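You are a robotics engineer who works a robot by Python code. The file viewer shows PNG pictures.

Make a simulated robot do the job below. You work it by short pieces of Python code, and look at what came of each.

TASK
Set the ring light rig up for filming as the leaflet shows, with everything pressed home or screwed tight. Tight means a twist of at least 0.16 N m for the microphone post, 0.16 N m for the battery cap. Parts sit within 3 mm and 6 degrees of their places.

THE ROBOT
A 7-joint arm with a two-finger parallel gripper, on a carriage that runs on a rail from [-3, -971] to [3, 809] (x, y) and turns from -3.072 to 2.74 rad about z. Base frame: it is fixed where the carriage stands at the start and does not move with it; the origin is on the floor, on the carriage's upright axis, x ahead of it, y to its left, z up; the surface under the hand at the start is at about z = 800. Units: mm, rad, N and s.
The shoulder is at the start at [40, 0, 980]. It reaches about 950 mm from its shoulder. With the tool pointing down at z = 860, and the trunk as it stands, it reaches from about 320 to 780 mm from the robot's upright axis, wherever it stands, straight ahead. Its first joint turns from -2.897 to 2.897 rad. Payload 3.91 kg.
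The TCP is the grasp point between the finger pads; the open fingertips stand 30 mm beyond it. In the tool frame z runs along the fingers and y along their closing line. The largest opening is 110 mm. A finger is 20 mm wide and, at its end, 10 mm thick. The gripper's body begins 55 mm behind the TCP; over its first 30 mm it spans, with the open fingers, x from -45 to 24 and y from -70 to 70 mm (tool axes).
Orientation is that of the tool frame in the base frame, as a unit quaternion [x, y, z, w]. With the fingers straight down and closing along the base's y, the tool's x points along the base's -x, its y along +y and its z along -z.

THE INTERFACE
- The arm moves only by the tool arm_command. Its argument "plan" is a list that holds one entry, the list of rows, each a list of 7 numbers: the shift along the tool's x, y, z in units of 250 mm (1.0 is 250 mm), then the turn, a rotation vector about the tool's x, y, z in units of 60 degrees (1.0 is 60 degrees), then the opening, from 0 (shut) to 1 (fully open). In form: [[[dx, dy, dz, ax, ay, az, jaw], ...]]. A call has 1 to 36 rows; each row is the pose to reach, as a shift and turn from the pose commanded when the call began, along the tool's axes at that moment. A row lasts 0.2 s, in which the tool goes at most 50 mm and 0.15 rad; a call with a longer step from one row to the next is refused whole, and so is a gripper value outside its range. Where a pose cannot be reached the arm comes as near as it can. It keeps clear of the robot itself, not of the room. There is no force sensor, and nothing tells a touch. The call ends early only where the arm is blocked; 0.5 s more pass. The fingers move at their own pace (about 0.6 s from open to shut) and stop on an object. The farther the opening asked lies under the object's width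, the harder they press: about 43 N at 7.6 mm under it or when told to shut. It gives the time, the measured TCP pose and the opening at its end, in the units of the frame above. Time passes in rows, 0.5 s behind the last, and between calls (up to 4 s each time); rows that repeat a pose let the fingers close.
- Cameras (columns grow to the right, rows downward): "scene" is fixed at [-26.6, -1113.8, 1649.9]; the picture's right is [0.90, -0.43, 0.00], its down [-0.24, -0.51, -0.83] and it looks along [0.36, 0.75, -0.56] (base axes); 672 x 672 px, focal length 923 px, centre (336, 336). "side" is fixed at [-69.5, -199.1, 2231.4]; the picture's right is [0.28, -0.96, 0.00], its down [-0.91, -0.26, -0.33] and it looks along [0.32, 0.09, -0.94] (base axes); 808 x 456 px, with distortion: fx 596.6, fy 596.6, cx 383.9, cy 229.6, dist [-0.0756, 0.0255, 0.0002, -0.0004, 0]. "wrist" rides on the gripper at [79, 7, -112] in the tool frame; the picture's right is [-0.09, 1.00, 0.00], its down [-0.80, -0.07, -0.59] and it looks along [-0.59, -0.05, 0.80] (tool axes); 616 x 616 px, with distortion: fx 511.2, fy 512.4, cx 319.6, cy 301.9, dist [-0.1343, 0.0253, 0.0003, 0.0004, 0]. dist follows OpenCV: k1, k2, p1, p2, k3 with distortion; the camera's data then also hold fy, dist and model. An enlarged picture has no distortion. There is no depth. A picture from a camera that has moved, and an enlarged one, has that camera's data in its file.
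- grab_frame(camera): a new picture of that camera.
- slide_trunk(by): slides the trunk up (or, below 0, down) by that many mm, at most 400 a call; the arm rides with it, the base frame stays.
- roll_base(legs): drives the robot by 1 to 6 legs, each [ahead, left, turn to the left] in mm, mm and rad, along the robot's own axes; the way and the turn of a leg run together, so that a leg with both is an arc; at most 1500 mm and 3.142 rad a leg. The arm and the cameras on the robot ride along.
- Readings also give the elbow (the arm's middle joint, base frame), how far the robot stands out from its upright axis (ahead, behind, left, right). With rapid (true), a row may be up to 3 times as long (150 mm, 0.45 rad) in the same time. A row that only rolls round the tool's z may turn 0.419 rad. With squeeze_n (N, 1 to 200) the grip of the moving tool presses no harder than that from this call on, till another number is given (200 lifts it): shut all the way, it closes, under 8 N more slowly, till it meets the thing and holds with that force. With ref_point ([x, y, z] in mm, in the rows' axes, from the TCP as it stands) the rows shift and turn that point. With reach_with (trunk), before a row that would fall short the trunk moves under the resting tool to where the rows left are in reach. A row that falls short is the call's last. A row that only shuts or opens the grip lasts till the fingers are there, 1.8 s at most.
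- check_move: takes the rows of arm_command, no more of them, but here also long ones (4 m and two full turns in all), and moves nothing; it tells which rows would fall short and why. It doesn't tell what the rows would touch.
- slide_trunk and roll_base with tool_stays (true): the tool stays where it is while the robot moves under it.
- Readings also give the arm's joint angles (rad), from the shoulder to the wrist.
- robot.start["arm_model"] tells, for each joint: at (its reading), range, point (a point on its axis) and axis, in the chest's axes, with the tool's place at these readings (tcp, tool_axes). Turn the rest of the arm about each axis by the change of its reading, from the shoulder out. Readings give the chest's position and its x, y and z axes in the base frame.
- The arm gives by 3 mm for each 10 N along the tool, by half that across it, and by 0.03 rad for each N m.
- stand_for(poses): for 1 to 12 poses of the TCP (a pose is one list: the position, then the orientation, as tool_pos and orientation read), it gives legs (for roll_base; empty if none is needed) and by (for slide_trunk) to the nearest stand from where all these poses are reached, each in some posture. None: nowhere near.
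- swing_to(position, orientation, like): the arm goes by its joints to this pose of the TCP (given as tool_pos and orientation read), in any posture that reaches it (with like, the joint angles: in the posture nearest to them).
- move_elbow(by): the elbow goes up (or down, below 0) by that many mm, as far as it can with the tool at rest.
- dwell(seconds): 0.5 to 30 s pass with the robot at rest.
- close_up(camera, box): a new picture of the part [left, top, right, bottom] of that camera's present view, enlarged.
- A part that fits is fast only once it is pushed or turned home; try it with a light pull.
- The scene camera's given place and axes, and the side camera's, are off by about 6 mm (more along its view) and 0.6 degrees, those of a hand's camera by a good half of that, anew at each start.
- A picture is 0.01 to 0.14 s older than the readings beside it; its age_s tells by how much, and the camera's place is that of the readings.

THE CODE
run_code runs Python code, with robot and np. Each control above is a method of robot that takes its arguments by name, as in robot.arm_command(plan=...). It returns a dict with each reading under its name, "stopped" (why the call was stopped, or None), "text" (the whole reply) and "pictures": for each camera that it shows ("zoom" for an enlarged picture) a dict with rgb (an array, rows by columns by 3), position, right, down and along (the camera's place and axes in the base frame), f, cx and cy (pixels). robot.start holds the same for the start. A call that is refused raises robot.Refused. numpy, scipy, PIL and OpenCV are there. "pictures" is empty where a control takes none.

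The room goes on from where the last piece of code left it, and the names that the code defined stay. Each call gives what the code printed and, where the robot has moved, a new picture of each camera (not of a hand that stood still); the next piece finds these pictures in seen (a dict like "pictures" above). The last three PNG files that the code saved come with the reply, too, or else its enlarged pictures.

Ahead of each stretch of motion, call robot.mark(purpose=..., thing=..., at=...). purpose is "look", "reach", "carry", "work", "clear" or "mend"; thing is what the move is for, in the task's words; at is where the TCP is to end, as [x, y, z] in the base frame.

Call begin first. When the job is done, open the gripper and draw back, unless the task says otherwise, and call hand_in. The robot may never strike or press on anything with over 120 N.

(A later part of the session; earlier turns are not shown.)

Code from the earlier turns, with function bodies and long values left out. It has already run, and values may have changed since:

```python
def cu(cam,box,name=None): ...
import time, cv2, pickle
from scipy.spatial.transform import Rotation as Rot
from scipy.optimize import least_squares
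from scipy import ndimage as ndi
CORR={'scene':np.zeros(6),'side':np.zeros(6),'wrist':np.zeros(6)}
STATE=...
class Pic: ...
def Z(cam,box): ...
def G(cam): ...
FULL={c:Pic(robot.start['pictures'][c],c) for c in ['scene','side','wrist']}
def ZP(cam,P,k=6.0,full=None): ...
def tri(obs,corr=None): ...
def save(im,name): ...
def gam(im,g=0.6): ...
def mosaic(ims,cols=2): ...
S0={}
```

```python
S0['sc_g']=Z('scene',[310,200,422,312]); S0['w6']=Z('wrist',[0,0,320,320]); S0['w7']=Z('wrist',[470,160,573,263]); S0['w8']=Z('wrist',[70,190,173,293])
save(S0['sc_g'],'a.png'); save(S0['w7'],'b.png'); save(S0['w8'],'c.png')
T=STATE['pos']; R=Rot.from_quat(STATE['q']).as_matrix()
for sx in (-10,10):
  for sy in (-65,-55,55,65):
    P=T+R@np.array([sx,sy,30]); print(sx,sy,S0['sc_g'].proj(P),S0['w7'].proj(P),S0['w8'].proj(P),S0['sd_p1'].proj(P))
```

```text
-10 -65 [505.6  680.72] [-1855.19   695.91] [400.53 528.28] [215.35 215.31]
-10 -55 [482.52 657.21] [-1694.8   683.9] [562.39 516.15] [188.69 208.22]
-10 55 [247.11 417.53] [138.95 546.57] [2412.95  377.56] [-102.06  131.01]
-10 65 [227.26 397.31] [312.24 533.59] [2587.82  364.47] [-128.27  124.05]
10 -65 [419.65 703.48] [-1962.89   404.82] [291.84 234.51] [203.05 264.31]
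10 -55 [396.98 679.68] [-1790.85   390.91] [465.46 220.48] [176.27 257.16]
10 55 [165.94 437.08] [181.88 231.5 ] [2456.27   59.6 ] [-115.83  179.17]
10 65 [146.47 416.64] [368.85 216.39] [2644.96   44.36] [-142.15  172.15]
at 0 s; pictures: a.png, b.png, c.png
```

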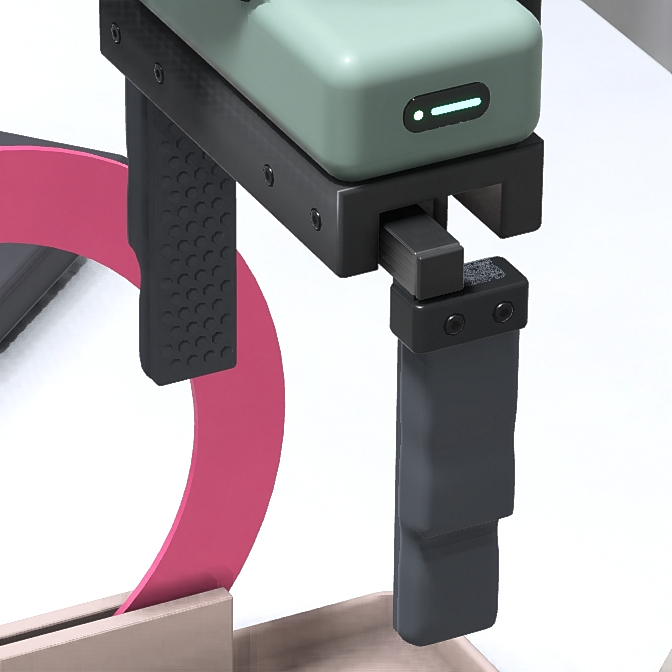

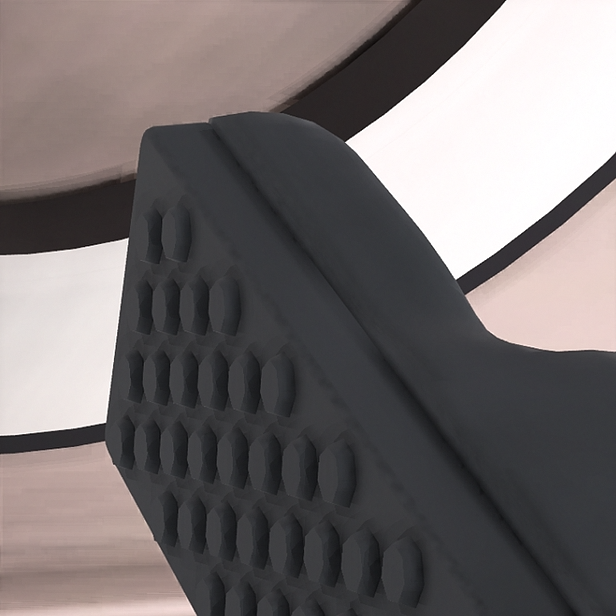

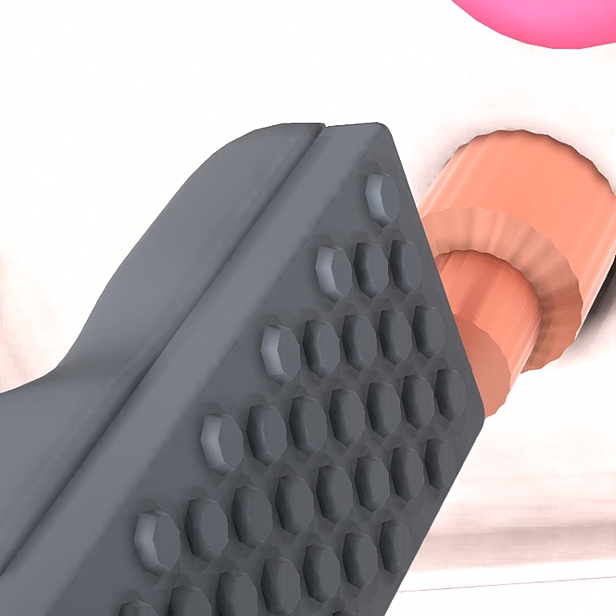

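```python
PTS={
'hA':[('sc_p3',(126,259)),('sd_p2',(295,131)),('w1',(520,142))],
'hB':[('sc_p3',(210,232)),('sd_p2',(306,79)),('w1',(551,261))],
'hC':[('sc_p3',(375,436)),('sd_p2',(502,133)),('w1',(185,294))],
'hD':[('sc_p3',(289,466)),('sd_p2',(491,185)),('w1',(137,178))],
'hD0':[('sc_p3',(283,574)),('sd_p2',(473,209)),('w1',(213,144))],
'hA0':[('sc_p3',(124,365)),('sd_p2',(280,155)),('w1',(562,110))],
'cA':[('sc_p2',(425,64)),('w3',(251,487))],
'cB':[('sc_p2',(510,53)),('w3',(243,593))],
'cC':[('sc_p2',(549,123)),('w3',(59,571)),('sd_p1',(317,58))],
'cD':[('sc_p2',(464,134)),('w3',(63,465))],
'cD0':[('sc_p2',(441,403)),('w3',(139,192))],
'cA0':[('sc_p2',(401,331)),('w3',(300,211))],
'bat':[('sc_p1',(482,373)),('sd_p1',(676,308)),('w6',(11,505))],
'post':[('sc_p1',(236,71)),('sd_p1',(407,211))],
'mic':[('sc_p1',(393,65)),('sd_p1',(539,197))],
'cup':[('sc_p2',(271,153)),('w3',(451,213))],
'cap':[('sc_p3',(175,91)),('sd_p1',(135,359)),('w6',(484,252))],
'knob':[('sc_p3',(481,574)),('sd_p2',(582,148)),('w1',(86,325))],
'dot':[('sc_ph',(421,459)),('sd_p2',(438,322))],
'pB':[('sc_ph',(319,74)),('sd_p2',(179,167)),('w6',(420,53))],
'pA':[('sc_ph',(37,166)),('sd_p2',(137,319))],
'pD':[('sc_ph',(327,599)),('sd_p2',(481,418))],
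'pC':[('sc_ph',(627,487)),('sd_p2',(517,261)),('w1',(46,57))],
'tube':[('sc_base1',(180,256)),('sd_base1',(374,246))],
'peg':[('sc_base1',(381,183)),('sd_base1',(304,54))],
'shaft':[('sc_base1',(629,219)),('sd_base2',(482,270))],
'bl':[('sc_base1',(501,22)),('sd_base2',(162,148))],
}
TOOLP=[('w7',(10,55.6,30),(143,122)),('w7',(-10,55.6,30),(104,449)),('w8',(10,-55.6,30),(385,118)),('w8',(-10,-55.6,30),(487,420)),
('sc_g',(10,55.6,30),(160,387)),('sc_g',(-10,55.6,30),(237,369)),('sc_g',(10,-65,30),(416,648)),('sc_g',(-10,-65,30),(498,628))]
names=list(PTS)
X0=np.array([tri([(S0[k],uv) for k,uv in PTS[n]])[0] for n in names])
def unpack(x): return {'scene':x[0:6],'side':x[6:12],'wrist':x[12:18]},x[18:].reshape(-1,3)
def res(x):
    c,X=unpack(x); r=[]
    for n,P in zip(names,X):
        for k,uv in PTS[n]: r+=list((S0[k].proj(P,c)-uv)/1.5)
    for k,tp,uv in TOOLP:
        p=S0[k]; r+=list((p.proj(p.tp+p.tR@np.array(tp),c)-uv)/(6 if p.cam=='wrist' else 3))
    for k,sp,sr in (('scene',6,8),('side',6,8),('wrist',3.5,5)):
        r+=list(c[k][:3]/np.array([sp,sp,sp*1.5]))+list(c[k][3:]/sr)
    D=dict(zip(names,X))
    for grp in (['hA','hB','hC','hD'],['pA','pB','pC','pD','dot'],['hD0','hA0','cD0','cA0'],['cA','cB','cC','cD']):
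        z=np.array([D[g][2] for g in grp]); r+=list((z-z.mean())/0.3)
    for a,b in (('cD','cD0'),('cA','cA0'),('hD','hD0'),('hA','hA0')): r+=list((D[a]-D[b])[:2]/0.3)
    return np.array(r)
s=least_squares(res,np.r_[np.zeros(18),X0.ravel()],loss='soft_l1')
c,X=unpack(s.x); print(c, np.sqrt(np.mean(s.fun**2)))
for n,P in zip(names,X): print(n,P,[np.round(S0[k].proj(P,c)-uv,1) for k,uv in PTS[n]])
for k,tp,uv in TOOLP: p=S0[k]; print(k,p.proj(p.tp+p.tR@np.array(tp),c)-uv)
cov=np.linalg.inv(s.jac.T@s.jac); sd=np.sqrt(np.diag(cov)); print(sd[:18]); print(dict(zip(names,sd[18:].reshape(-1,3))))
CORR.update({k:v.copy() for k,v in c.items()})
```

```text
{'scene': array([ 4.  ,  3.5 , -3.97, -6.07, -2.91, 11.4 ]), 'side': array([-0.52,  1.5 ,  5.53,  1.38, -6.06, -2.4 ]), 'wrist': array([ 3.89,  5.34,  1.66, -1.08, -3.17, -0.4 ])} 0.447814634643602
hA [ 419.82 -315.72  839.18] [array([0.5, 0.2]), array([-0.9, -0.9]), array([-0.6, -0.7])]
hB [ 443.39 -315.82  839.12] [array([-0.3, -0.3]), array([ 1.2, -0.9]), array([ 0.1, -0.4])]
hC [ 442.97 -397.76  839.15] [array([0.1, 0. ]), array([-0.4, -0.7]), array([-0.3, -0.2])]
hD [ 419.47 -397.71  839.24] [array([-0.1,  0.5]), array([-1.4, -0.3]), array([-0. ,  0.1])]
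hD0 [ 419.43 -397.64  803.86] [array([0.4, 0.1]), array([-1.7, -0.1]), array([-0.8,  0.3])]
hA0 [ 419.77 -315.78  803.9 ] [array([ 0. , -0.1]), array([0.6, 0.5]), array([0.7, 0.2])]
cA [ 583.37 -271.09  883.41] [array([ 0.1, -0. ]), array([ 0.2, -0.3])]
cB [ 603.46 -275.78  883.21] [array([-0.4, -0.7]), array([-0.4,  0.2])]
cC [ 596.56 -302.66  883.37] [array([ 0.6, -0.5]), array([ 0.2, -0.3]), array([0.4, 0.9])]
cD [ 576.98 -297.88  883.43] [array([1.4, 0.3]), array([ 0.1, -0.3])]
cD0 [ 577.07 -297.97  803.95] [array([-0.6,  0.3]), array([0.3, 0. ])]
cA0 [ 583.33 -271.03  803.86] [array([ 0.1, -0. ]), array([-0.2,  0.2])]
bat [ 535.85 -469.1   869.07] [array([-0.2,  0.2]), array([-0.1, -0.6]), array([-0.3,  0. ])]
post [ 552.19 -355.83  857.47] [array([-0.3,  0.2]), array([ 0.3, -0.6])]
mic [ 557.73 -402.2   891.91] [array([-0.3,  0.2]), array([ 0.3, -0.7])]
cup [ 562.92 -240.65  843.59] [array([-0.3,  0.2]), array([-0. ,  0.2])]
cap [ 462.16 -263.16  838.91] [array([-0.1, -0.1]), array([-0.3,  2.2]), array([0. , 1.6])]
knob [ 451.54 -433.66  821.9 ] [array([ 0.1, -0.1]), array([-0.4,  1. ]), array([-0. ,  0.4])]
dot [ 363.41 -392.38  818.72] [array([-0. ,  0.5]), array([-0.5, -0.5])]
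pB [ 398.14 -275.76  818.79] [array([-0.6,  1.1]), array([ 1.6, -0.3]), array([3. , 0.5])]
pA [ 329.22 -274.43  818.55] [array([ 0.2, -1.2]), array([0.7, 1.5])]
pD [ 328.6  -418.21  818.57] [array([ 0.1, -0.7]), array([0.6, 1. ])]
pC [ 397.86 -418.22  818.67] [array([0.1, 0.1]), array([-0.2, -0.3]), array([-0. , -0.2])]
tube [385.84 230.02 870.06] [array([ 0.5, -0.2]), array([-0.3,  0.8])]
peg [472.65 299.88 838.52] [array([ 0., -0.]), array([-0. ,  0.1])]
shaft [536.05 256.11 831.75] [array([ 0.3, -0.2]), array([-0.2,  0.5])]
bl [559.89 419.43 818.97] [array([-1. ,  0.4]), array([ 0.6, -1.7])]
w7 [-0.31 -0.55]
w7 [-1.4  -0.94]
w8 [-0.16 -0.34]
w8 [1.88 2.96]
sc_g [-1.9   0.53]
sc_g [ 1.9  -1.83]
sc_g [-2.25  2.32]
sc_g [ 1.32 -1.26]
[3.36 3.14 4.89 2.67 2.82 2.38 5.47 5.18 5.66 3.49 3.79 2.58 0.62 0.45 0.46 2.39 3.37 2.13]
{'hA': array([0.65, 0.67, 1.27]), 'hB': array([0.67, 0.67, 1.27]), 'hC': array([0.77, 0.89, 1.28]), 'hD': array([0.75, 0.88, 1.28]), 'hD0': array([0.78, 0.9 , 1.48]), 'hA0': array([0.67, 0.69, 1.48]), 'cA': array([1.01, 0.7 , 1.16]), 'cB': array([1.07, 0.72, 1.17]), 'cC': array([1.03, 0.74, 1.16]), 'cD': array([0.99, 0.72, 1.15]), 'cD0': array([1.05, 0.8 , 1.51]), 'cA0': array([1.06, 0.78, 1.52]), 'bat': array([1.07, 1.16, 1.3 ]), 'post': array([1.09, 0.99, 1.46]), 'mic': array([1.12, 1.07, 1.31]), 'cup': array([1.  , 0.71, 1.41]), 'cap': array([0.78, 0.69, 1.4 ]), 'knob': array([0.88, 1.02, 1.43]), 'dot': array([0.82, 0.98, 1.4 ]), 'pB': array([0.69, 0.88, 1.41]), 'pA': array([0.81, 0.93, 1.41]), 'pD': array([0.89, 1.06, 1.4 ]), 'pC': array([0.81, 0.96, 1.38]), 'tube': array([1.68, 2.8 , 2.52]), 'peg': array([2.05, 3.35, 3.01]), 'shaft': array([2.1 , 3.11, 2.92]), 'bl': array([2.78, 4.41, 3.72])}
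at 0 s; pictures: none, as the robot has not moved
```

```python
def circ(c,r,a0=0,a1=360,n=48,e1=(1,0,0),e2=(0,1,0)):
    a=np.radians(np.linspace(a0,a1,n,endpoint=(abs(a1-a0)<359)))
    return np.asarray(c,float)+r*(np.cos(a)[:,None]*np.asarray(e1,float)+np.sin(a)[:,None]*np.asarray(e2,float))
def seg(a,b,n=16,t0=0.08,t1=0.92):
    t=np.linspace(t0,t1,n)[:,None]; return np.asarray(a,float)*(1-t)+np.asarray(b,float)*t
def basis(pic,c,ax,corr=None):
    ax=np.asarray(ax,float); ax=ax/np.linalg.norm(ax); v=pic.pose(corr)[1]-np.asarray(c,float); v=v-ax*(v@ax); D=np.linalg.norm(v); e1=v/D
    return ax,e1,np.cross(ax,e1),D
def arc(pic,c,r,a0,a1,ax=(0,0,1),n=24,corr=None):
    # angle 0 = towards the camera, +90 = picture right
    ax,e1,e2,D=basis(pic,c,ax,corr); return circ(c,r,a0,a1,n,e1,e2)
def sil(pic,c,r,h0,h1,side,ax=(0,0,1),n=14,corr=None):
    ax,e1,e2,D=basis(pic,c,ax,corr); cs=r/D; o=np.asarray(c,float)+r*(cs*e1+side*np.sqrt(1-cs*cs)*e2)
    return seg(o+ax*h0,o+ax*h1,n,0,1)
def prep(pic):
    if getattr(pic,'sm',None) is None:
        im=(pic.rgb.astype(np.float32)/255.)**0.6*255
        pic.sm=np.stack([cv2.GaussianBlur(im[...,k],(0,0),0.9) for k in range(3)],0)
    return pic.sm
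def find_edges(pic,uv,w,thr=1.2):
    t=np.gradient(uv,axis=0); t/=np.linalg.norm(t,axis=1,keepdims=True)+1e-9; n=np.stack([t[:,1],-t[:,0]],1)
    s=np.arange(-w-1,w+1.01,0.25); sm=prep(pic); H,W=sm.shape[1:]
    prof=0
    for o in (-2,-1,0,1,2):
        P=uv[:,None,:]+s[None,:,None]*n[:,None,:]+o*t[:,None,:]
        prof=prof+np.stack([ndi.map_coordinates(sm[k],[P[...,1],P[...,0]],order=1,mode='nearest') for k in range(3)],-1)/5
    g=np.linalg.norm(ndi.gaussian_filter1d(prof,2,axis=1,order=1),axis=-1)*4/np.sqrt(3)
    gw=g*np.exp(-0.5*(s/(w*0.9))**2); gw[:,:4]=0; gw[:,-4:]=0
    i=gw.argmax(1); k=np.arange(len(uv))
    for _ in range(3):
        i=np.clip(i,1,len(s)-2); i=i+(g[k,i+1]>g[k,i])*1-(g[k,i-1]>g[k,i])*1
    i=np.clip(i,1,len(s)-2)
    ok=(g[k,i]>thr)&(i>3)&(i<len(s)-4)&(uv[:,0]>3)&(uv[:,1]>3)&(uv[:,0]<W-4)&(uv[:,1]<H-4)
    return uv+s[i][:,None]*n,n,ok
def efit(model,p0,free=None,ws=(12,6,3,2),prior=None,show=None,verbose=True,g=0.7):
    p=dict(p0); free=free or list(p); 
    def mk(x): q=dict(p); q.update(zip(free,x)); return q
    x=np.array([p[k] for k in free],float)
    for w in ws:
        cur=model(mk(x)); E=[find_edges(pic,pic.proj(P),w) for pic,P in cur]
        def rs(x):
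            q=mk(x); r=[(((pic.proj(P)-e)*n).sum(1))[ok] for (pic,P),(e,n,ok) in zip(model(q),E)]
            if prior: r.append(np.array([(q[k]-m)/sd*0.7 for k,(m,sd) in prior.items()]))
            return np.concatenate(r)
        s=least_squares(rs,x,loss='cauchy',f_scale=max(0.7,w/4)); x=s.x
    q=mk(x)
    try: sd=np.sqrt(np.diag(np.linalg.inv(s.jac.T@s.jac)))
    except: sd=x*0
    if verbose: print(' '.join(f'{k}={q[k]:.2f}(±{e:.2f})' for k,e in zip(free,sd)),'| n',len(s.fun),'med',round(float(np.median(abs(s.fun))),2))
    if show: overlay(model(q),show,E,g)
    efit.E=E; efit.cur=model(q)
    return q
def overlay(cur,name,E=None,g=0.7,crop=True):
    pics=[]
    for pic,P in cur:
        if not any(pic is q for q in pics): pics.append(pic)
    out=[]
    for pic in pics:
        im=gam(pic.rgb,g).copy(); allp=np.concatenate([pic.proj(P) for q,P in cur if q is pic]); H,W=im.shape[:2]
        lo=np.clip(allp.min(0)-40,0,[W-50,H-50]).astype(int); hi=np.clip(allp.max(0)+40,lo+50,[W,H]).astype(int)
        if not crop: lo=np.array([0,0]); hi=np.array([W,H])
        k=min(4.0,600/max(hi-lo)); im=cv2.resize(im[lo[1]:hi[1],lo[0]:hi[0]],None,fx=k,fy=k,interpolation=cv2.INTER_CUBIC)
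        for j,(q,P) in enumerate(cur):
            if q is not pic: continue
            uv=(pic.proj(P)-lo+0.5)*k-0.5
            for a in uv:
                if abs(a).max()<1e4: cv2.circle(im,tuple(np.round(a*16).astype(int).tolist()),20,(0,255,0),-1,cv2.LINE_AA,4)
        out.append(im)
    save(mosaic(out,min(3,len(out))),name)
    return out
def m_bat(q):
    o=[]
    for k in ('sc_p1','sd_p1','w6'):
        p=S0[k]; c=np.array([q['x'],q['y'],0]); 
        o+=[(p,sil(p,c,q['r'],825,862,s)) for s in (-1,1)]
        o+=[(p,arc(p,c+[0,0,q['zb']],q['r'],-70,70))]
        if k!='w6': o+=[(p,arc(p,c+[0,0,q['zt']],q['r']-0.2,110,250)),(p,arc(p,c+[0,0,q['z0']],q['r']-0.2,-70,70))]
    return o
BAT=efit(m_bat,dict(x=535.9,y=-469.1,r=10.5,zt=868,zb=857,z0=800),show='a.png')
def m_tube(q):
    o=[]
    for k in ('sc_base1','sd_base1'):
        p=S0[k]; c=np.array([q['x'],q['y'],0]); 
        o+=[(p,sil(p,c,q['r'],825,862,s)) for s in (-1,1)]
        o+=[(p,arc(p,c+[0,0,q['zt']],q['r']-0.2,100,260)),(p,arc(p,c+[0,0,q['z0']],q['r'],-70,70)),(p,arc(p,c+[0,0,q['zt']],q['ri'],0,360))]
    return o
TUBE=efit(m_tube,dict(x=385.8,y=230,r=15,ri=12,zt=870,z0=819),show='b.png',g=0.45)
```

```text
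x=535.59(±0.06) y=-469.05(±0.05) r=10.36(±0.05) zt=867.82(±0.11) zb=855.01(±0.10) z0=799.28(±0.14) | n 248 med 0.26
x=385.54(±0.08) y=230.32(±0.13) r=15.32(±0.07) ri=11.14(±0.12) zt=870.28(±0.13) z0=820.32(±0.13) | n 199 med 0.4
at 0 s; pictures: a.png, b.png
```

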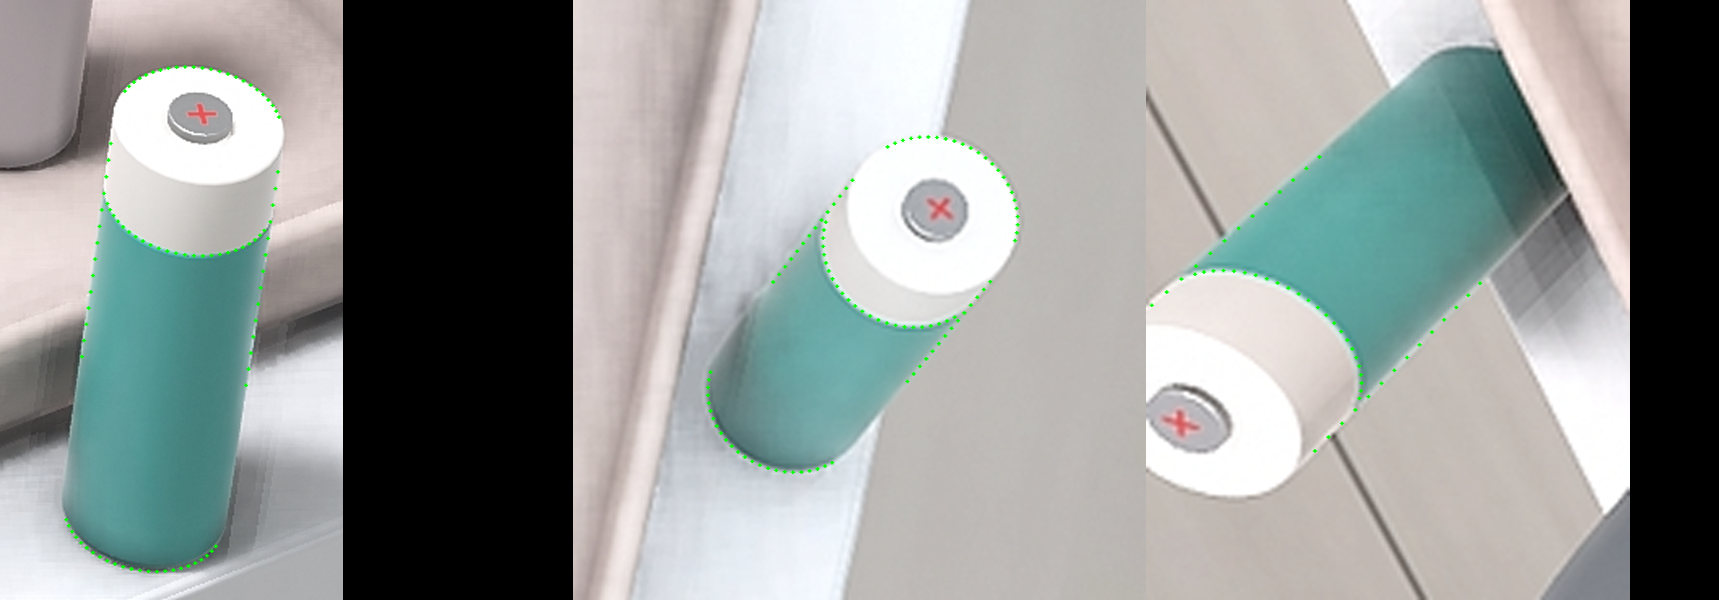

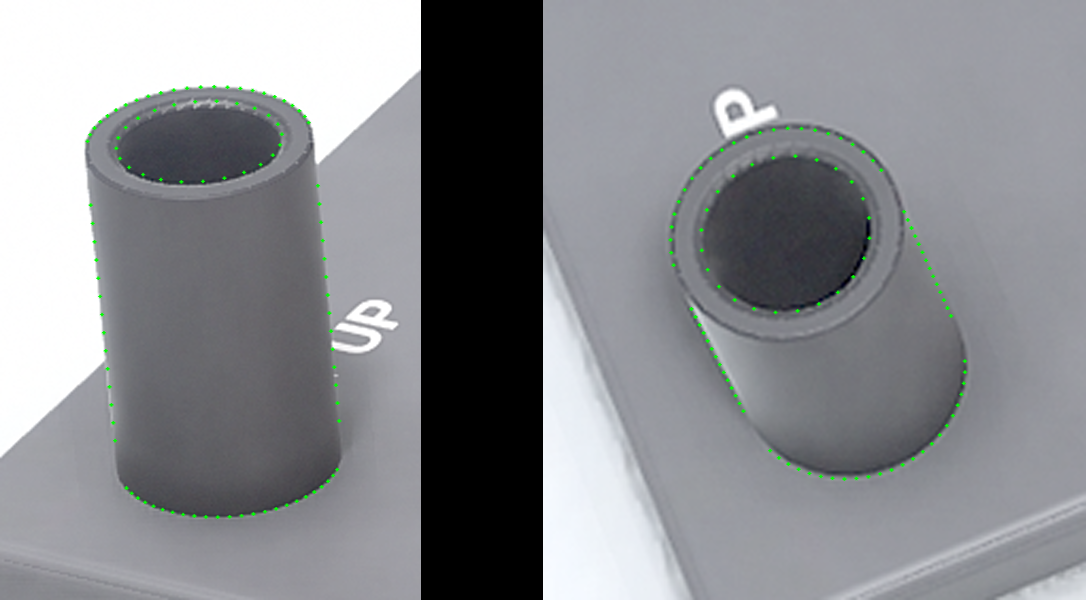

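```python
def m_cyl(keys,zs=None,top=True,bot=True,cham=0.5,store=None):
    def m(q):
        o=[]
        for k in keys:
            p=(store or S0)[k] if isinstance(k,str) else k; c=np.array([q['x'],q['y'],0]); 
            a,b=zs or (q['z0']+2,q['zt']-3)
            o+=[(p,sil(p,c,q['r'],a,b,s,n=8)) for s in (-1,1)]
            if top: o+=[(p,arc(p,c+[0,0,q['zt']],q['r']-cham,110,250))]
            if bot: o+=[(p,arc(p,c+[0,0,q['z0']],q['r'],-75,75))]
        return o
    return m
KNOB=efit(m_cyl(['sc_p3','sd_p2','w1'],cham=1),dict(x=451.5,y=-433.7,r=14,zt=822,z0=804),ws=(8,4,2),show='a.png')
CAP=efit(m_cyl(['sc_p3','sd_p1','w4'],cham=1),dict(x=462.2,y=-263.2,r=19,zt=839,z0=804),ws=(8,4,2),show='b.png')
POST=efit(m_cyl(['sc_p1','sd_p1','w8'],zs=(806,822),top=False),dict(x=552.2,y=-355.8,r=13.5,z0=804),ws=(8,4,2))
MIC=efit(m_cyl(['sc_p1','sd_p1'],cham=1.5),dict(x=557.7,y=-402.2,r=11,zt=892,z0=804),ws=(8,4,2))
CUP=efit(m_cyl(['sc_p2','w3'],zs=(822,841),bot=False,cham=0.2),dict(x=562.9,y=-240.7,r=15.5,zt=843.6),ws=(8,4,2))
c=tri([(S0['sc_p3'],(401,305)),(S0['sd_p1'],(288,358))]); print(c)
FOAM=efit(m_cyl(['sc_p3','sd_p1','w6'],zs=(808,830),top=False),dict(x=c[0][0],y=c[0][1],r=20,z0=806),ws=(12,6,3),show='c.png')
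for n,uv in dict(bl=((417,318),(400,148)),tl=((505,157),(418,43)),tr=((671,263),(594,89)),br=((574,476),(553,190))).items():
    print(n,tri([(FULL['scene'],uv[0]),(FULL['side'],uv[1])]))
```

```text
x=451.79(±0.05) y=-433.57(±0.06) r=14.02(±0.05) zt=821.07(±0.13) z0=803.91(±0.17) | n 169 med 0.42
x=462.45(±0.05) y=-263.06(±0.04) r=19.40(±0.03) zt=837.80(±0.12) z0=803.74(±0.18) | n 171 med 0.56
x=551.92(±0.06) y=-356.26(±0.06) r=13.45(±0.05) z0=803.67(±0.13) | n 111 med 0.39
x=557.98(±0.10) y=-402.04(±0.10) r=10.88(±0.07) zt=892.70(±0.15) z0=803.35(±0.17) | n 119 med 0.48
x=563.26(±0.08) y=-240.80(±0.05) r=15.94(±0.05) zt=844.09(±0.13) | n 77 med 0.38
(array([ 494.81, -327.23,  803.63]), array([0.7, 0.7]))
x=493.71(±0.13) y=-327.30(±0.12) r=19.38(±0.11) z0=803.45(±0.24) | n 111 med 0.66
bl (array([643.71, -24.73, 809.05]), array([1.18, 1.18]))
tl (array([ 792.81,  -20.73, 1063.27]), array([1.4, 1.4]))
tr (array([ 754.09, -429.54, 1097.21]), array([8.17, 8.17]))
br (array([ 643.34, -440.16,  802.48]), array([0.63, 0.63]))
at 0 s; pictures: a.png, b.png, c.png
```

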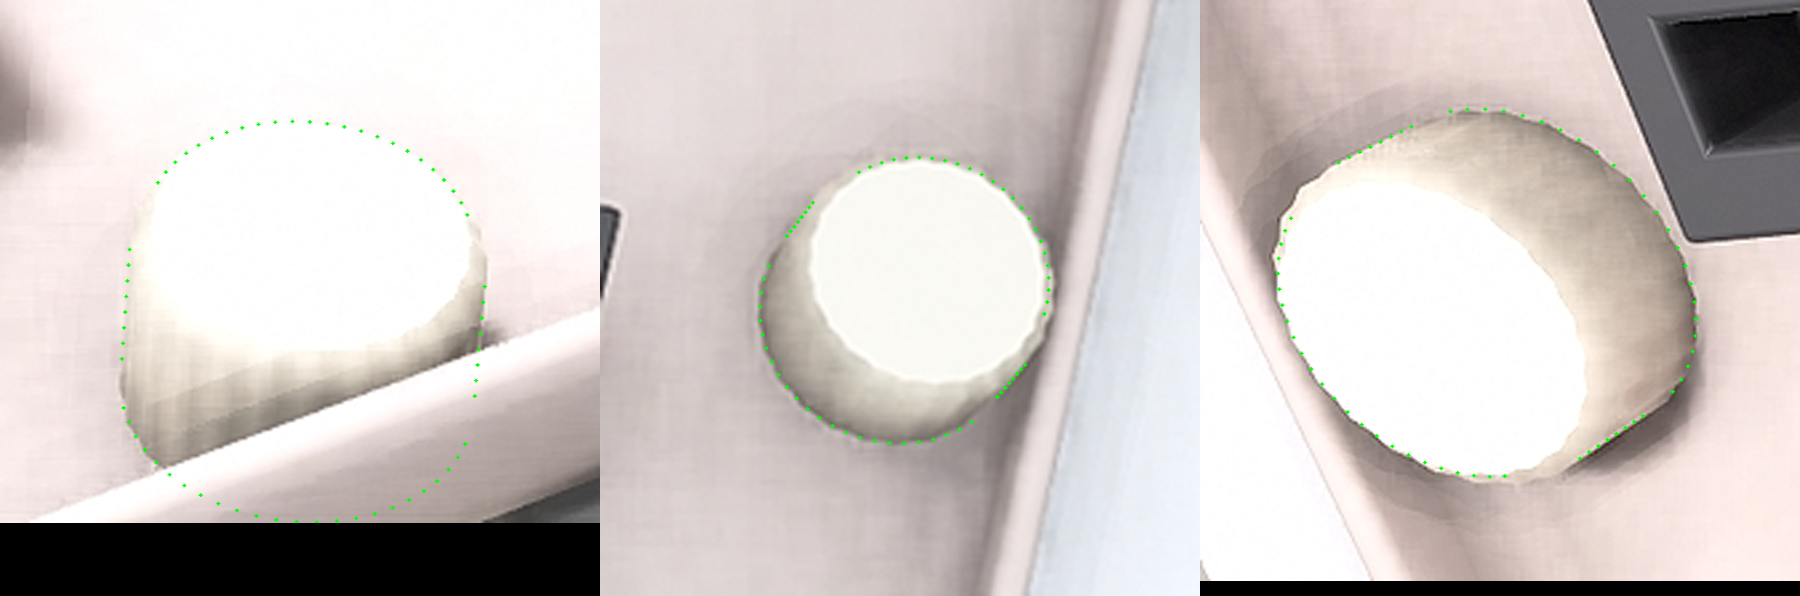

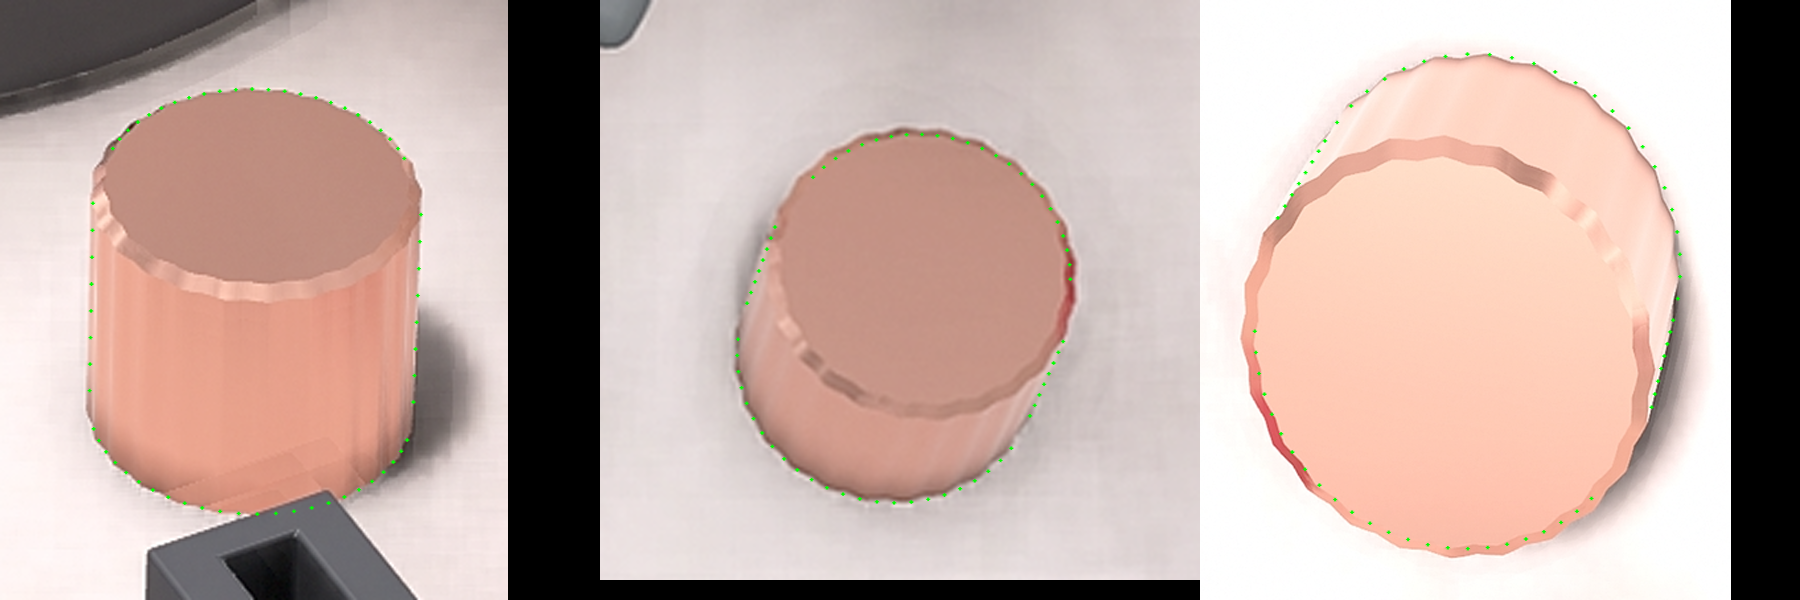

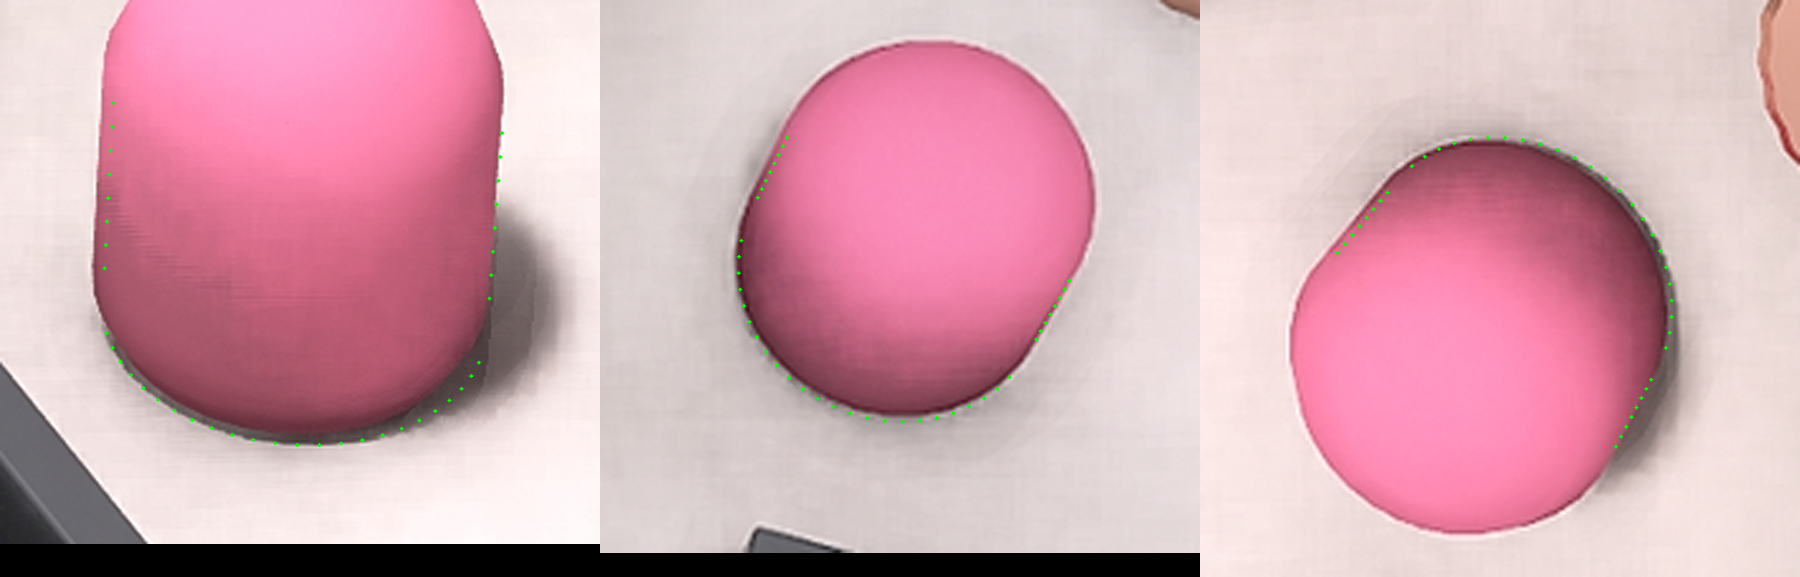

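```python
S0['sc_f']=Z('scene',[232,212,372,352]); S0['sd_f']=Z('side',[290,145,450,235]); S0['sc_r']=Z('scene',[250,290,420,460]); S0['sc_plug']=Z('scene',[245,335,357,447]); S0['sd_plug']=Z('side',[350,205,485,281]); S0['w_r']=Z('wrist',[320,0,616,296])
save(S0['sc_f'],'a.png'); save(gam(S0['sc_plug'].rgb,0.55),'b.png'); save(gam(S0['sd_plug'].rgb,0.55),'c.png')
```

```text
at 0 s; pictures: a.png, b.png, c.png
```

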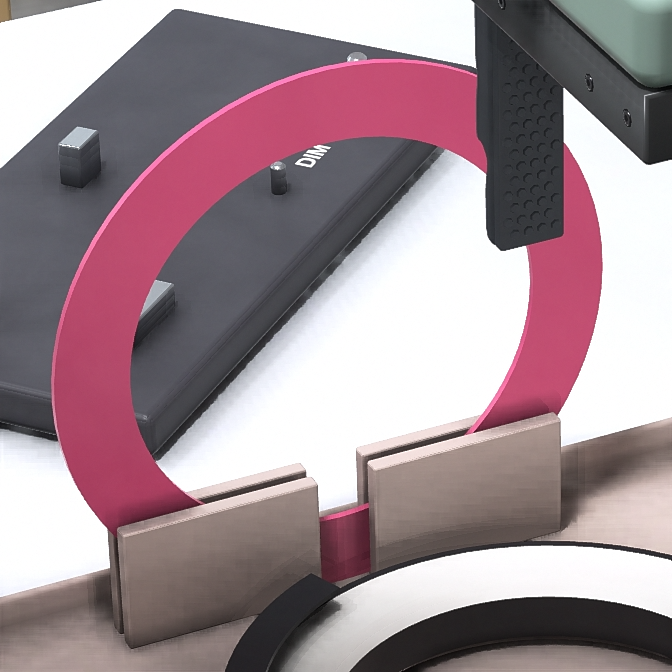

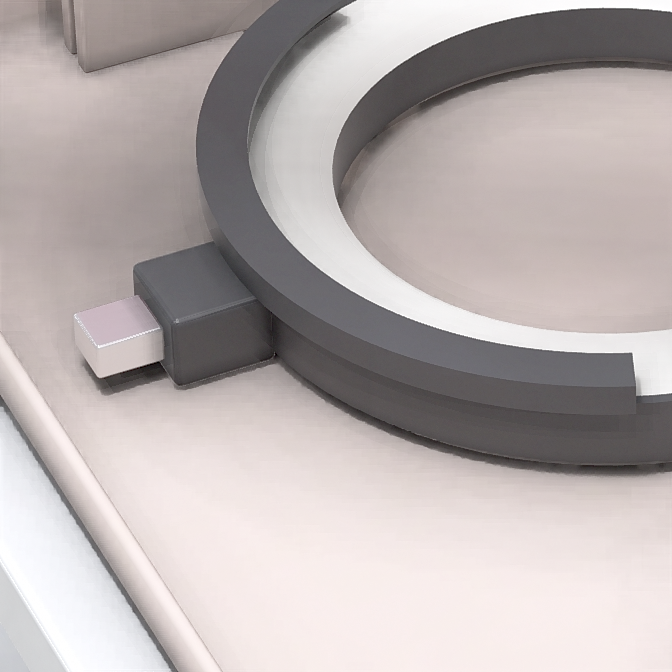

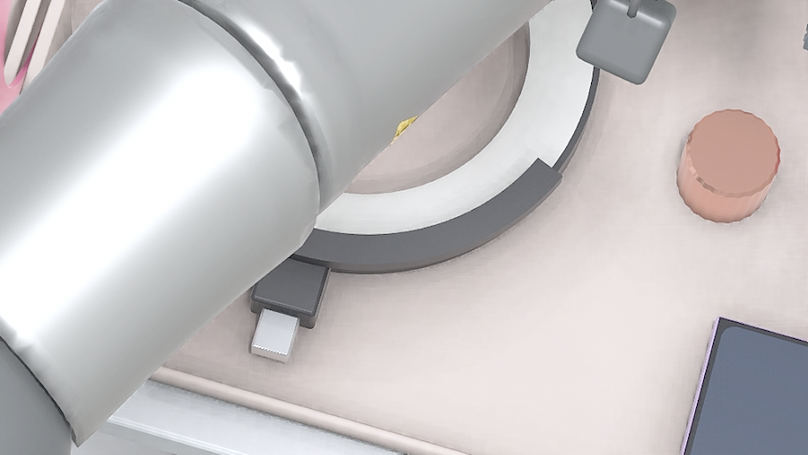

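```python
print(tri([(S0['sc_plug'],(634,387)),(S0['sd_plug'],(562,176))]), tri([(S0['sc_plug'],(74,314)),(S0['sd_plug'],(252,346))]), tri([(S0['sc_plug'],(95,346)),(S0['sd_plug'],(288,355))]),tri([(S0['sc_plug'],(162,328)),(S0['sd_plug'],(299,318))]),tri([(S0['sc_plug'],(174,322)),(S0['sd_plug'],(314,317))]))
print(S0['sc_f'].onz(np.array([[131,648.],[561,530]]),803.7))
def m_ring(q):
    c=np.array([q['x'],q['y'],q['zt']]); o=[]
    for k in ('sc_r','w_r'):
        o+=[(S0[k],circ(c,q['ri'],n=60))]
    o+=[(S0['sc_r'],circ(c,q['ro'],-80,60,n=40)),(S0['w_r'],circ(c,q['ro'],-90,-10,n=30)),(S0['sd_plug'],circ(c,q['ri'],190,260,n=30))]
    return o
print(S0['sc_plug'].onz(np.array([[333,180.],[620,331],[620,9]]),822))
RING=efit(m_ring,dict(x=463,y=-112,zt=822,ri=62,ro=88),ws=(25,12,6,3,2),show='a.png')
def m_filt(q):
    a=np.radians(q['yaw']); e1=np.array([np.cos(a),np.sin(a),0]); nn=np.array([np.sin(a),-np.cos(a),0]); t=np.radians(q['tilt']); e2=np.array([0,0,1])*np.cos(t)+nn*np.sin(t)
    c=np.array([q['x'],q['y'],q['z']]); p=S0['sc_f']; p2=S0['sd_f']
    return [(p,circ(c,q['ro'],-35,15,16,e1,e2)),(p,circ(c-nn*q['t'],q['ro'],60,210,40,e1,e2)),(p,circ(c,q['ri'],45,210,40,e1,e2)),(p2,circ(c-nn*q['t'],q['ro'],30,150,40,e1,e2)),(p2,circ(c,q['ri'],30,150,40,e1,e2))]
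overlay(m_filt(dict(x=463,y=2,z=892,ro=88,ri=63,yaw=0,tilt=0,t=2)),'b.png')
```

```text
(array([ 433.7 , -197.75,  833.71]), array([0.2, 0.2])) (array([331.6 , -94.2 , 819.33]), array([0.1, 0.1])) (array([ 331.43, -109.46,  820.28]), array([0.46, 0.46])) (array([ 348.58, -109.45,  819.62]), array([0.02, 0.02])) (array([ 349.26, -115.62,  825.38]), array([0.22, 0.22]))
[[380.18  21.8  803.7 ]
 [539.34  20.98 803.7 ]]
[[ 409.61  -75.24  822.  ]
 [ 446.81 -163.43  822.  ]
 [ 508.41  -39.43  822.  ]]
x=473.60(±0.17) y=-102.91(±0.19) zt=811.62(±0.41) ri=66.91(±0.12) ro=85.32(±0.38) | n 99 med 0.85
at 0 s; pictures: a.png, b.png
```

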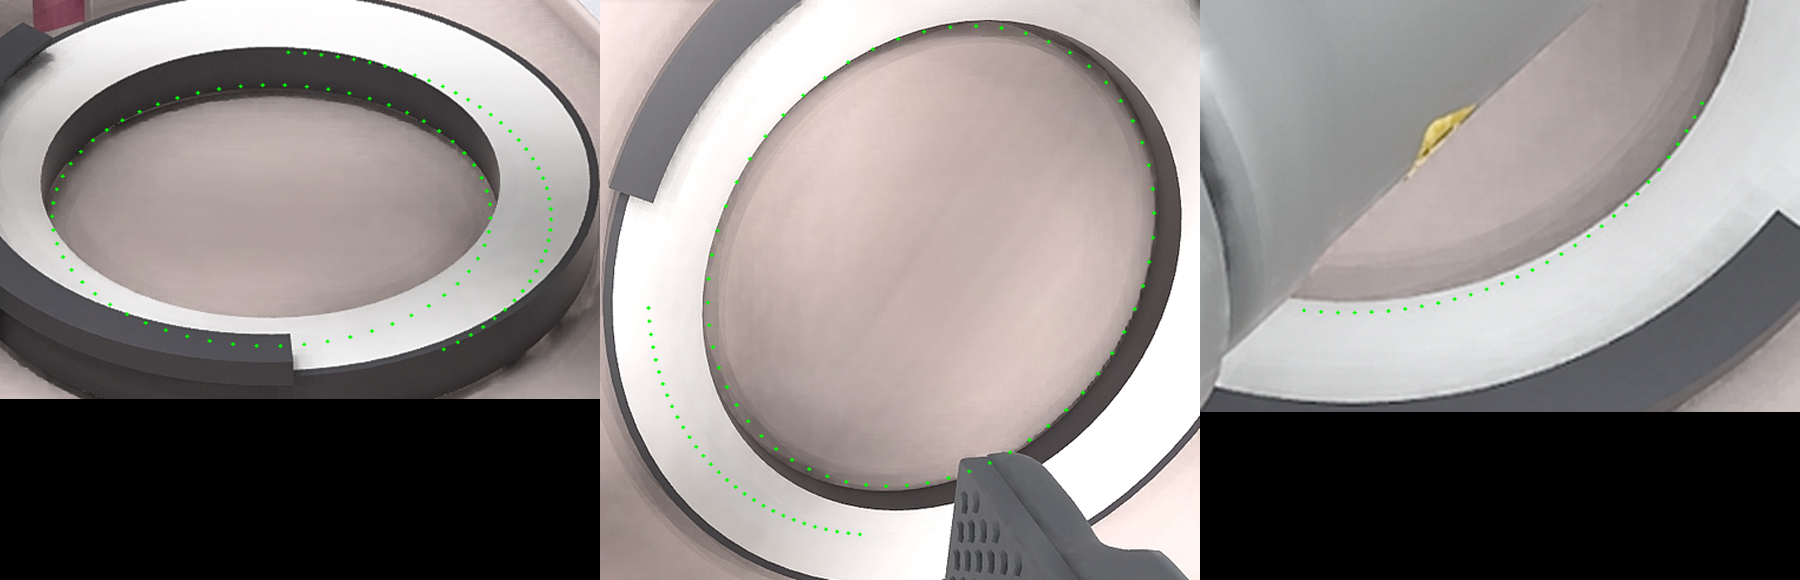

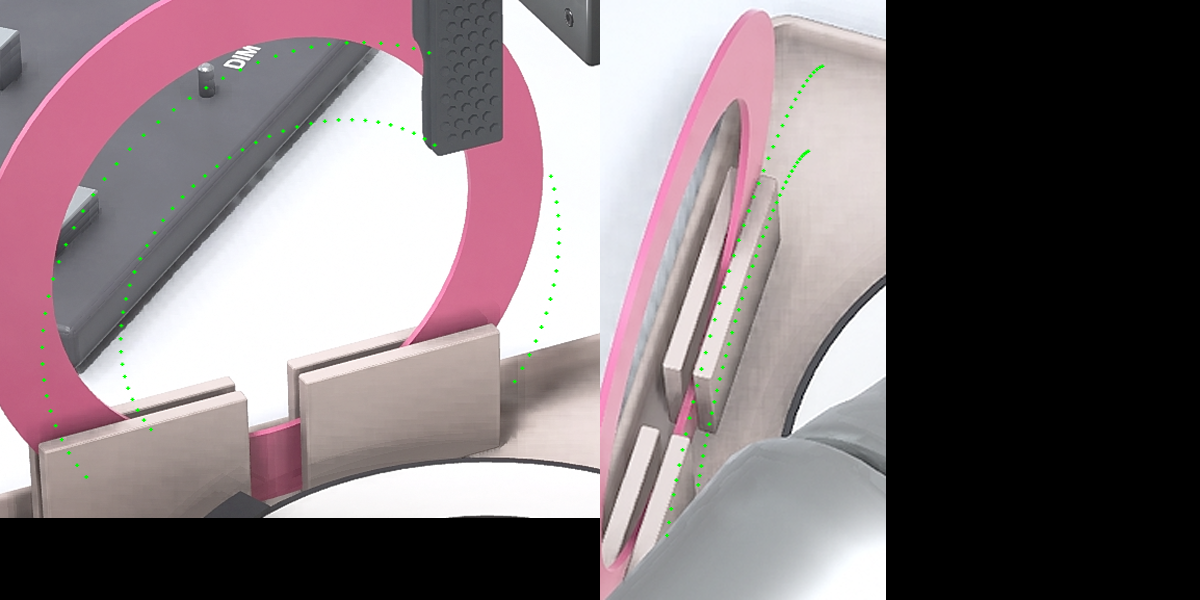

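```python
RING=efit(m_ring,dict(x=472,y=-102,zt=826,ri=68,ro=97),ws=(12,6,3,2),show='a.png')
FILT=efit(m_filt,dict(x=460,y=29,z=900,ro=96,ri=69,yaw=0,tilt=0,t=2),ws=(20,12,6,3,2),show='b.png')
```

```text
x=473.99(±0.10) y=-102.84(±0.14) zt=824.07(±0.19) ri=69.62(±0.07) ro=97.35(±0.17) | n 196 med 0.56
x=460.38(±0.20) y=31.60(±0.31) z=900.02(±0.21) ro=99.61(±0.19) ri=68.76(±0.23) yaw=-0.53(±0.10) tilt=-0.11(±0.25) t=-5.46(±0.23) | n 146 med 0.39
at 0 s; pictures: a.png, b.png
```

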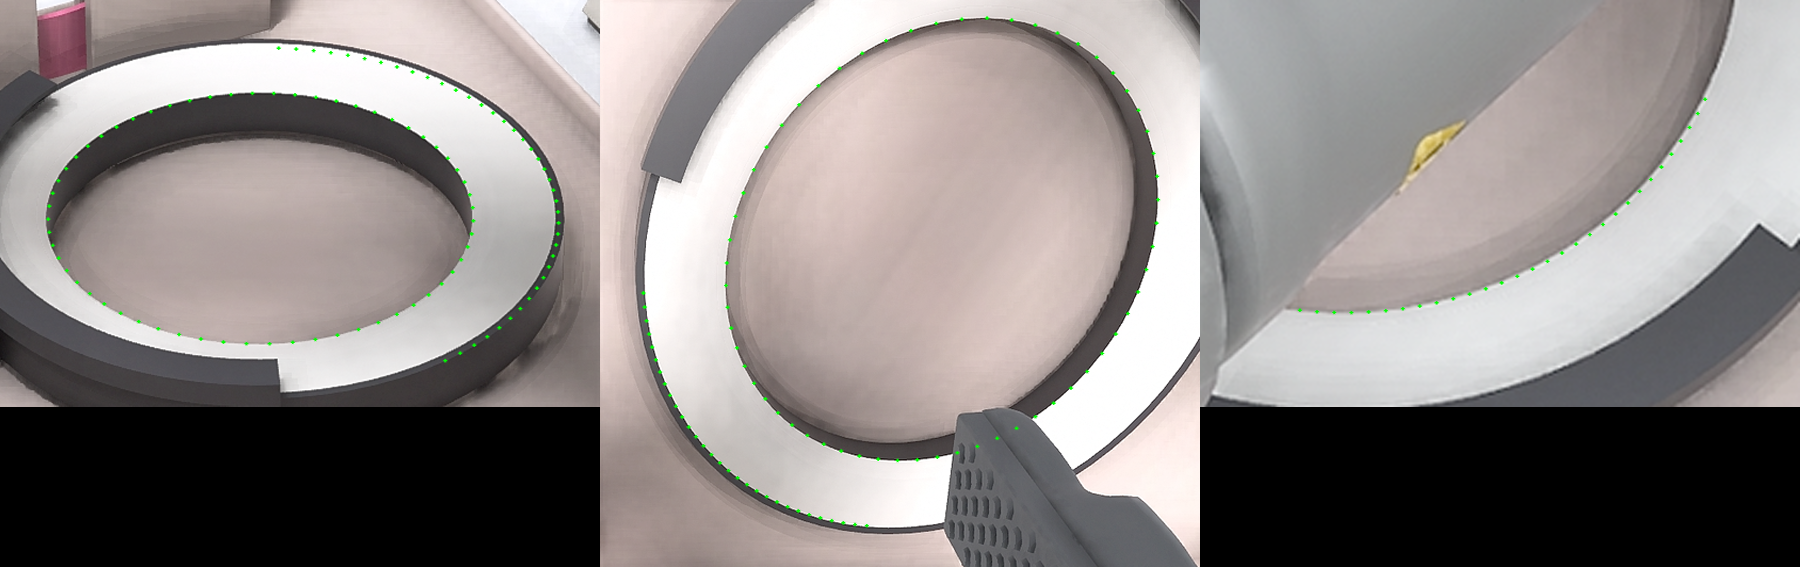

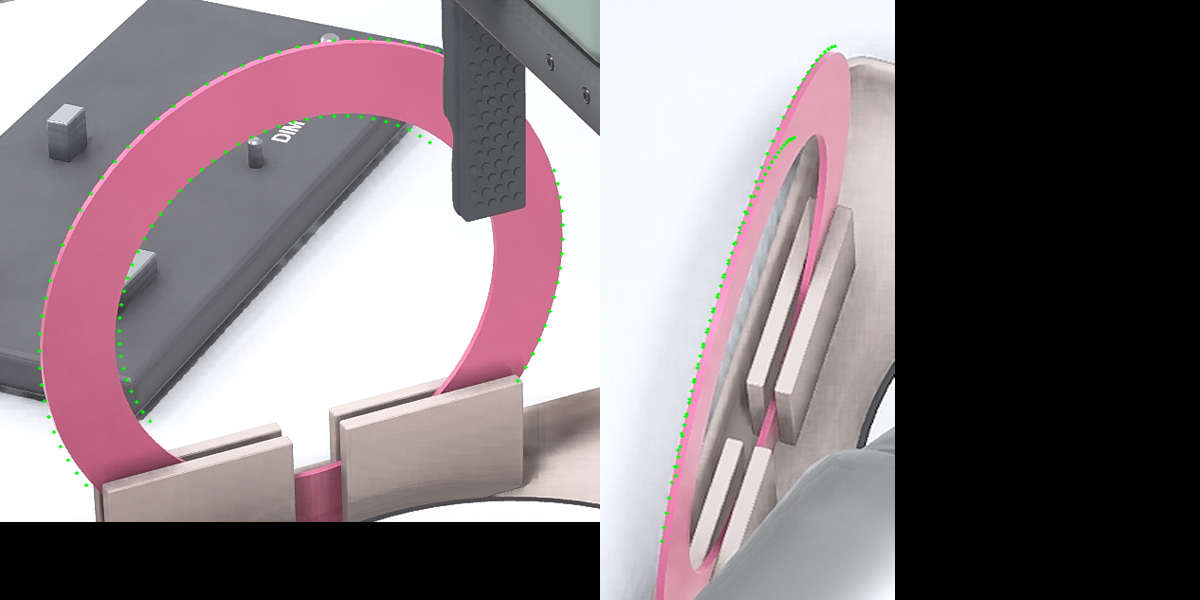

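```python
from scipy.spatial.transform import Slerp
RD=Rot.from_quat([0,1,0,0])
def Ryaw(psi,tilt=0): return Rot.from_euler('z',psi,degrees=True)*RD*Rot.from_euler('y',tilt,degrees=True)
CMD={'pos':STATE['pos'].copy(),'R':Rot.from_quat(STATE['q']),'gap':110.0}
LOG=[]
def upd(r):
    STATE.update(pos=np.array(r['tool_pos'],float),q=np.array(r['orientation'],float),gap=r['finger_gap'],j=r['joint angles']); LOG.append({k:v for k,v in r.items() if k not in('pictures','text')})
    for c,d in r.get('pictures',{}).items():
        if c=='wrist': FULL['wrist']=Pic(d,c)
def report(r):
    dR=(Rot.from_quat(STATE['q'])*CMD['R'].inv()).as_rotvec()*1e3
    print('t',r['t'],'pos',STATE['pos'],'err',STATE['pos']-CMD['pos'],'rot mrad',dR,'gap',STATE['gap'],'j',STATE['j'],'stopped',r['stopped'])
def torows(poses,cmd=None):
    cmd=cmd or CMD; Ri=cmd['R'].inv()
    return [[*map(float,Ri.apply(p-cmd['pos'])/250),*map(float,(Ri*R).as_rotvec()/(np.pi/3)),float(np.clip(g/110,0,1))] for p,R,g in poses]
def send(poses,quiet=False,**kw):
    r=None
    for i in range(0,len(poses),36):
        ch=poses[i:i+36]; r=robot.arm_command(plan=[torows(ch)],**kw)
        CMD.update(pos=np.array(ch[-1][0],float),R=ch[-1][1],gap=ch[-1][2]); upd(r)
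        if r['stopped'] or 'short' in r['text']: print('!!',r['text']); break
    if not quiet: report(r)
    return r
def plan(wps,v=45.,w=0.135,acc=14.,vend=None,cmd=None):
    # wps: (pos, R or None, gap or None, blend radius); returns one pose per row
    cmd=cmd or CMD; P=[np.array(cmd['pos'],float)]; Rs=[cmd['R']]; Gp=[cmd['gap']]; B=[0]
    for wp in wps:
        wp=list(wp)+[None]*(4-len(wp)); P.append(np.array(wp[0],float)); Rs.append(wp[1] if wp[1] is not None else Rs[-1]); Gp.append(wp[2] if wp[2] is not None else Gp[-1]); B.append(wp[3] or 0)
    n=len(P)-1; L=[max(np.linalg.norm(P[i+1]-P[i]),1e-3) for i in range(n)]
    def lin(s):
        i=int(min(max(np.floor(s),0),n-1)); t=s-i
        return P[i]*(1-t)+P[i+1]*t, Rs[i]*Rot.from_rotvec((Rs[i].inv()*Rs[i+1]).as_rotvec()*t), Gp[i]*(1-t)+Gp[i+1]*t
    def mix(a,b,t): return a[0]*(1-t)+b[0]*t, a[1]*Rot.from_rotvec((a[1].inv()*b[1]).as_rotvec()*t), a[2]*(1-t)+b[2]*t
    def at(s):
        k=int(round(s))
        if 0<k<n and B[k]>0:
            a=min(0.5,B[k]/L[k-1]); b=min(0.5,B[k]/L[k])
            if k-a<s<k+b:
                t=0.5*(s-(k-a))/a if s<k else 0.5+0.5*(s-k)/b
                A,M,C=lin(k-a),lin(k),lin(k+b); return mix(mix(A,M,t),mix(M,C,t),t)
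        return lin(s)
    ss=np.linspace(0,n,n*80+1); D=[at(s) for s in ss]
    ds=np.array([max(np.linalg.norm(D[i+1][0]-D[i][0]),(D[i][1].inv()*D[i+1][1]).magnitude()*v/w,1e-6) for i in range(len(D)-1)]); S=np.r_[0,np.cumsum(ds)]
    Sm=(S[1:]+S[:-1])/2; vv=np.minimum(v,np.minimum(np.sqrt(2*acc*Sm),np.sqrt(2*acc*0.7*(S[-1]-Sm))))
    if vend: vv=np.minimum(vv,np.sqrt(vend[1]**2+2*acc*np.maximum(0,S[-1]-Sm-vend[0])))
    T=np.r_[0,np.cumsum(ds/np.maximum(vv,1e-3))]; N=max(1,int(np.ceil(T[-1])))
    return [at(s) for s in np.interp(np.arange(1,N+1)/N*T[-1],T,ss)]
def go(wps,hold=0,sq=None,**kw):
    ps=plan(wps,**kw); ps+=[ps[-1]]*hold; print(len(ps),'rows'); return send(ps,**({'squeeze_n':sq} if sq else {}))
def chk(poses,cmd=None):
    if len(poses)>36: poses=[poses[i] for i in np.unique(np.linspace(0,len(poses)-1,36).round().astype(int))]
    r=robot.check_move(plan=[torows(poses,cmd)]); print(r['text']); return r
def mark(p,t,at): robot.mark(purpose=p,thing=t,at=[round(float(a),1) for a in at])
bx,by=BAT['x'],BAT['y']
wps=[((bx,by,1000),Ryaw(0),44,70),((bx,by,922),)]
chk(plan(wps))
mark('reach','battery',(bx,by,884))
r=go(wps); print(r['text'])
```

```text
every row is in reach
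12 rows
t 2.9 pos [ 537.  -469.3  922.7] err [ 1.41 -0.25  0.7 ] rot mrad [-2. -6.  4.] gap 43.7 j [0.737, 0.913, -0.049, 0.915, 0.042, 1.311, -0.778] stopped None
t: 2.9
tool_pos: [537.0, -469.3, 922.7]
orientation: [-0.002, 1.0, -0.001, 0.003]
finger_gap: 43.7
joint angles: [0.737, 0.913, -0.049, 0.915, 0.042, 1.311, -0.778]
elbow: [278.3, -218.6, 1181.6]
joints allow a turn about the tool's z of: [4.014, -2.443]
trunk travel left (down, up): [-425.0, 165.0]
robot x, y, heading: [-2.1, -0.8, -0.001]
stands out: [590.0, 209.0, 1019.0, 1182.0]
chest position: [0.6, -0.7, 980.3]
chest axes: [[1.0, 0.0, 0.0], [0.0, 1.0, -0.0001], [0.0, 0.0001, 1.0]]
at 3 s; pictures: scene, wrist, side
```

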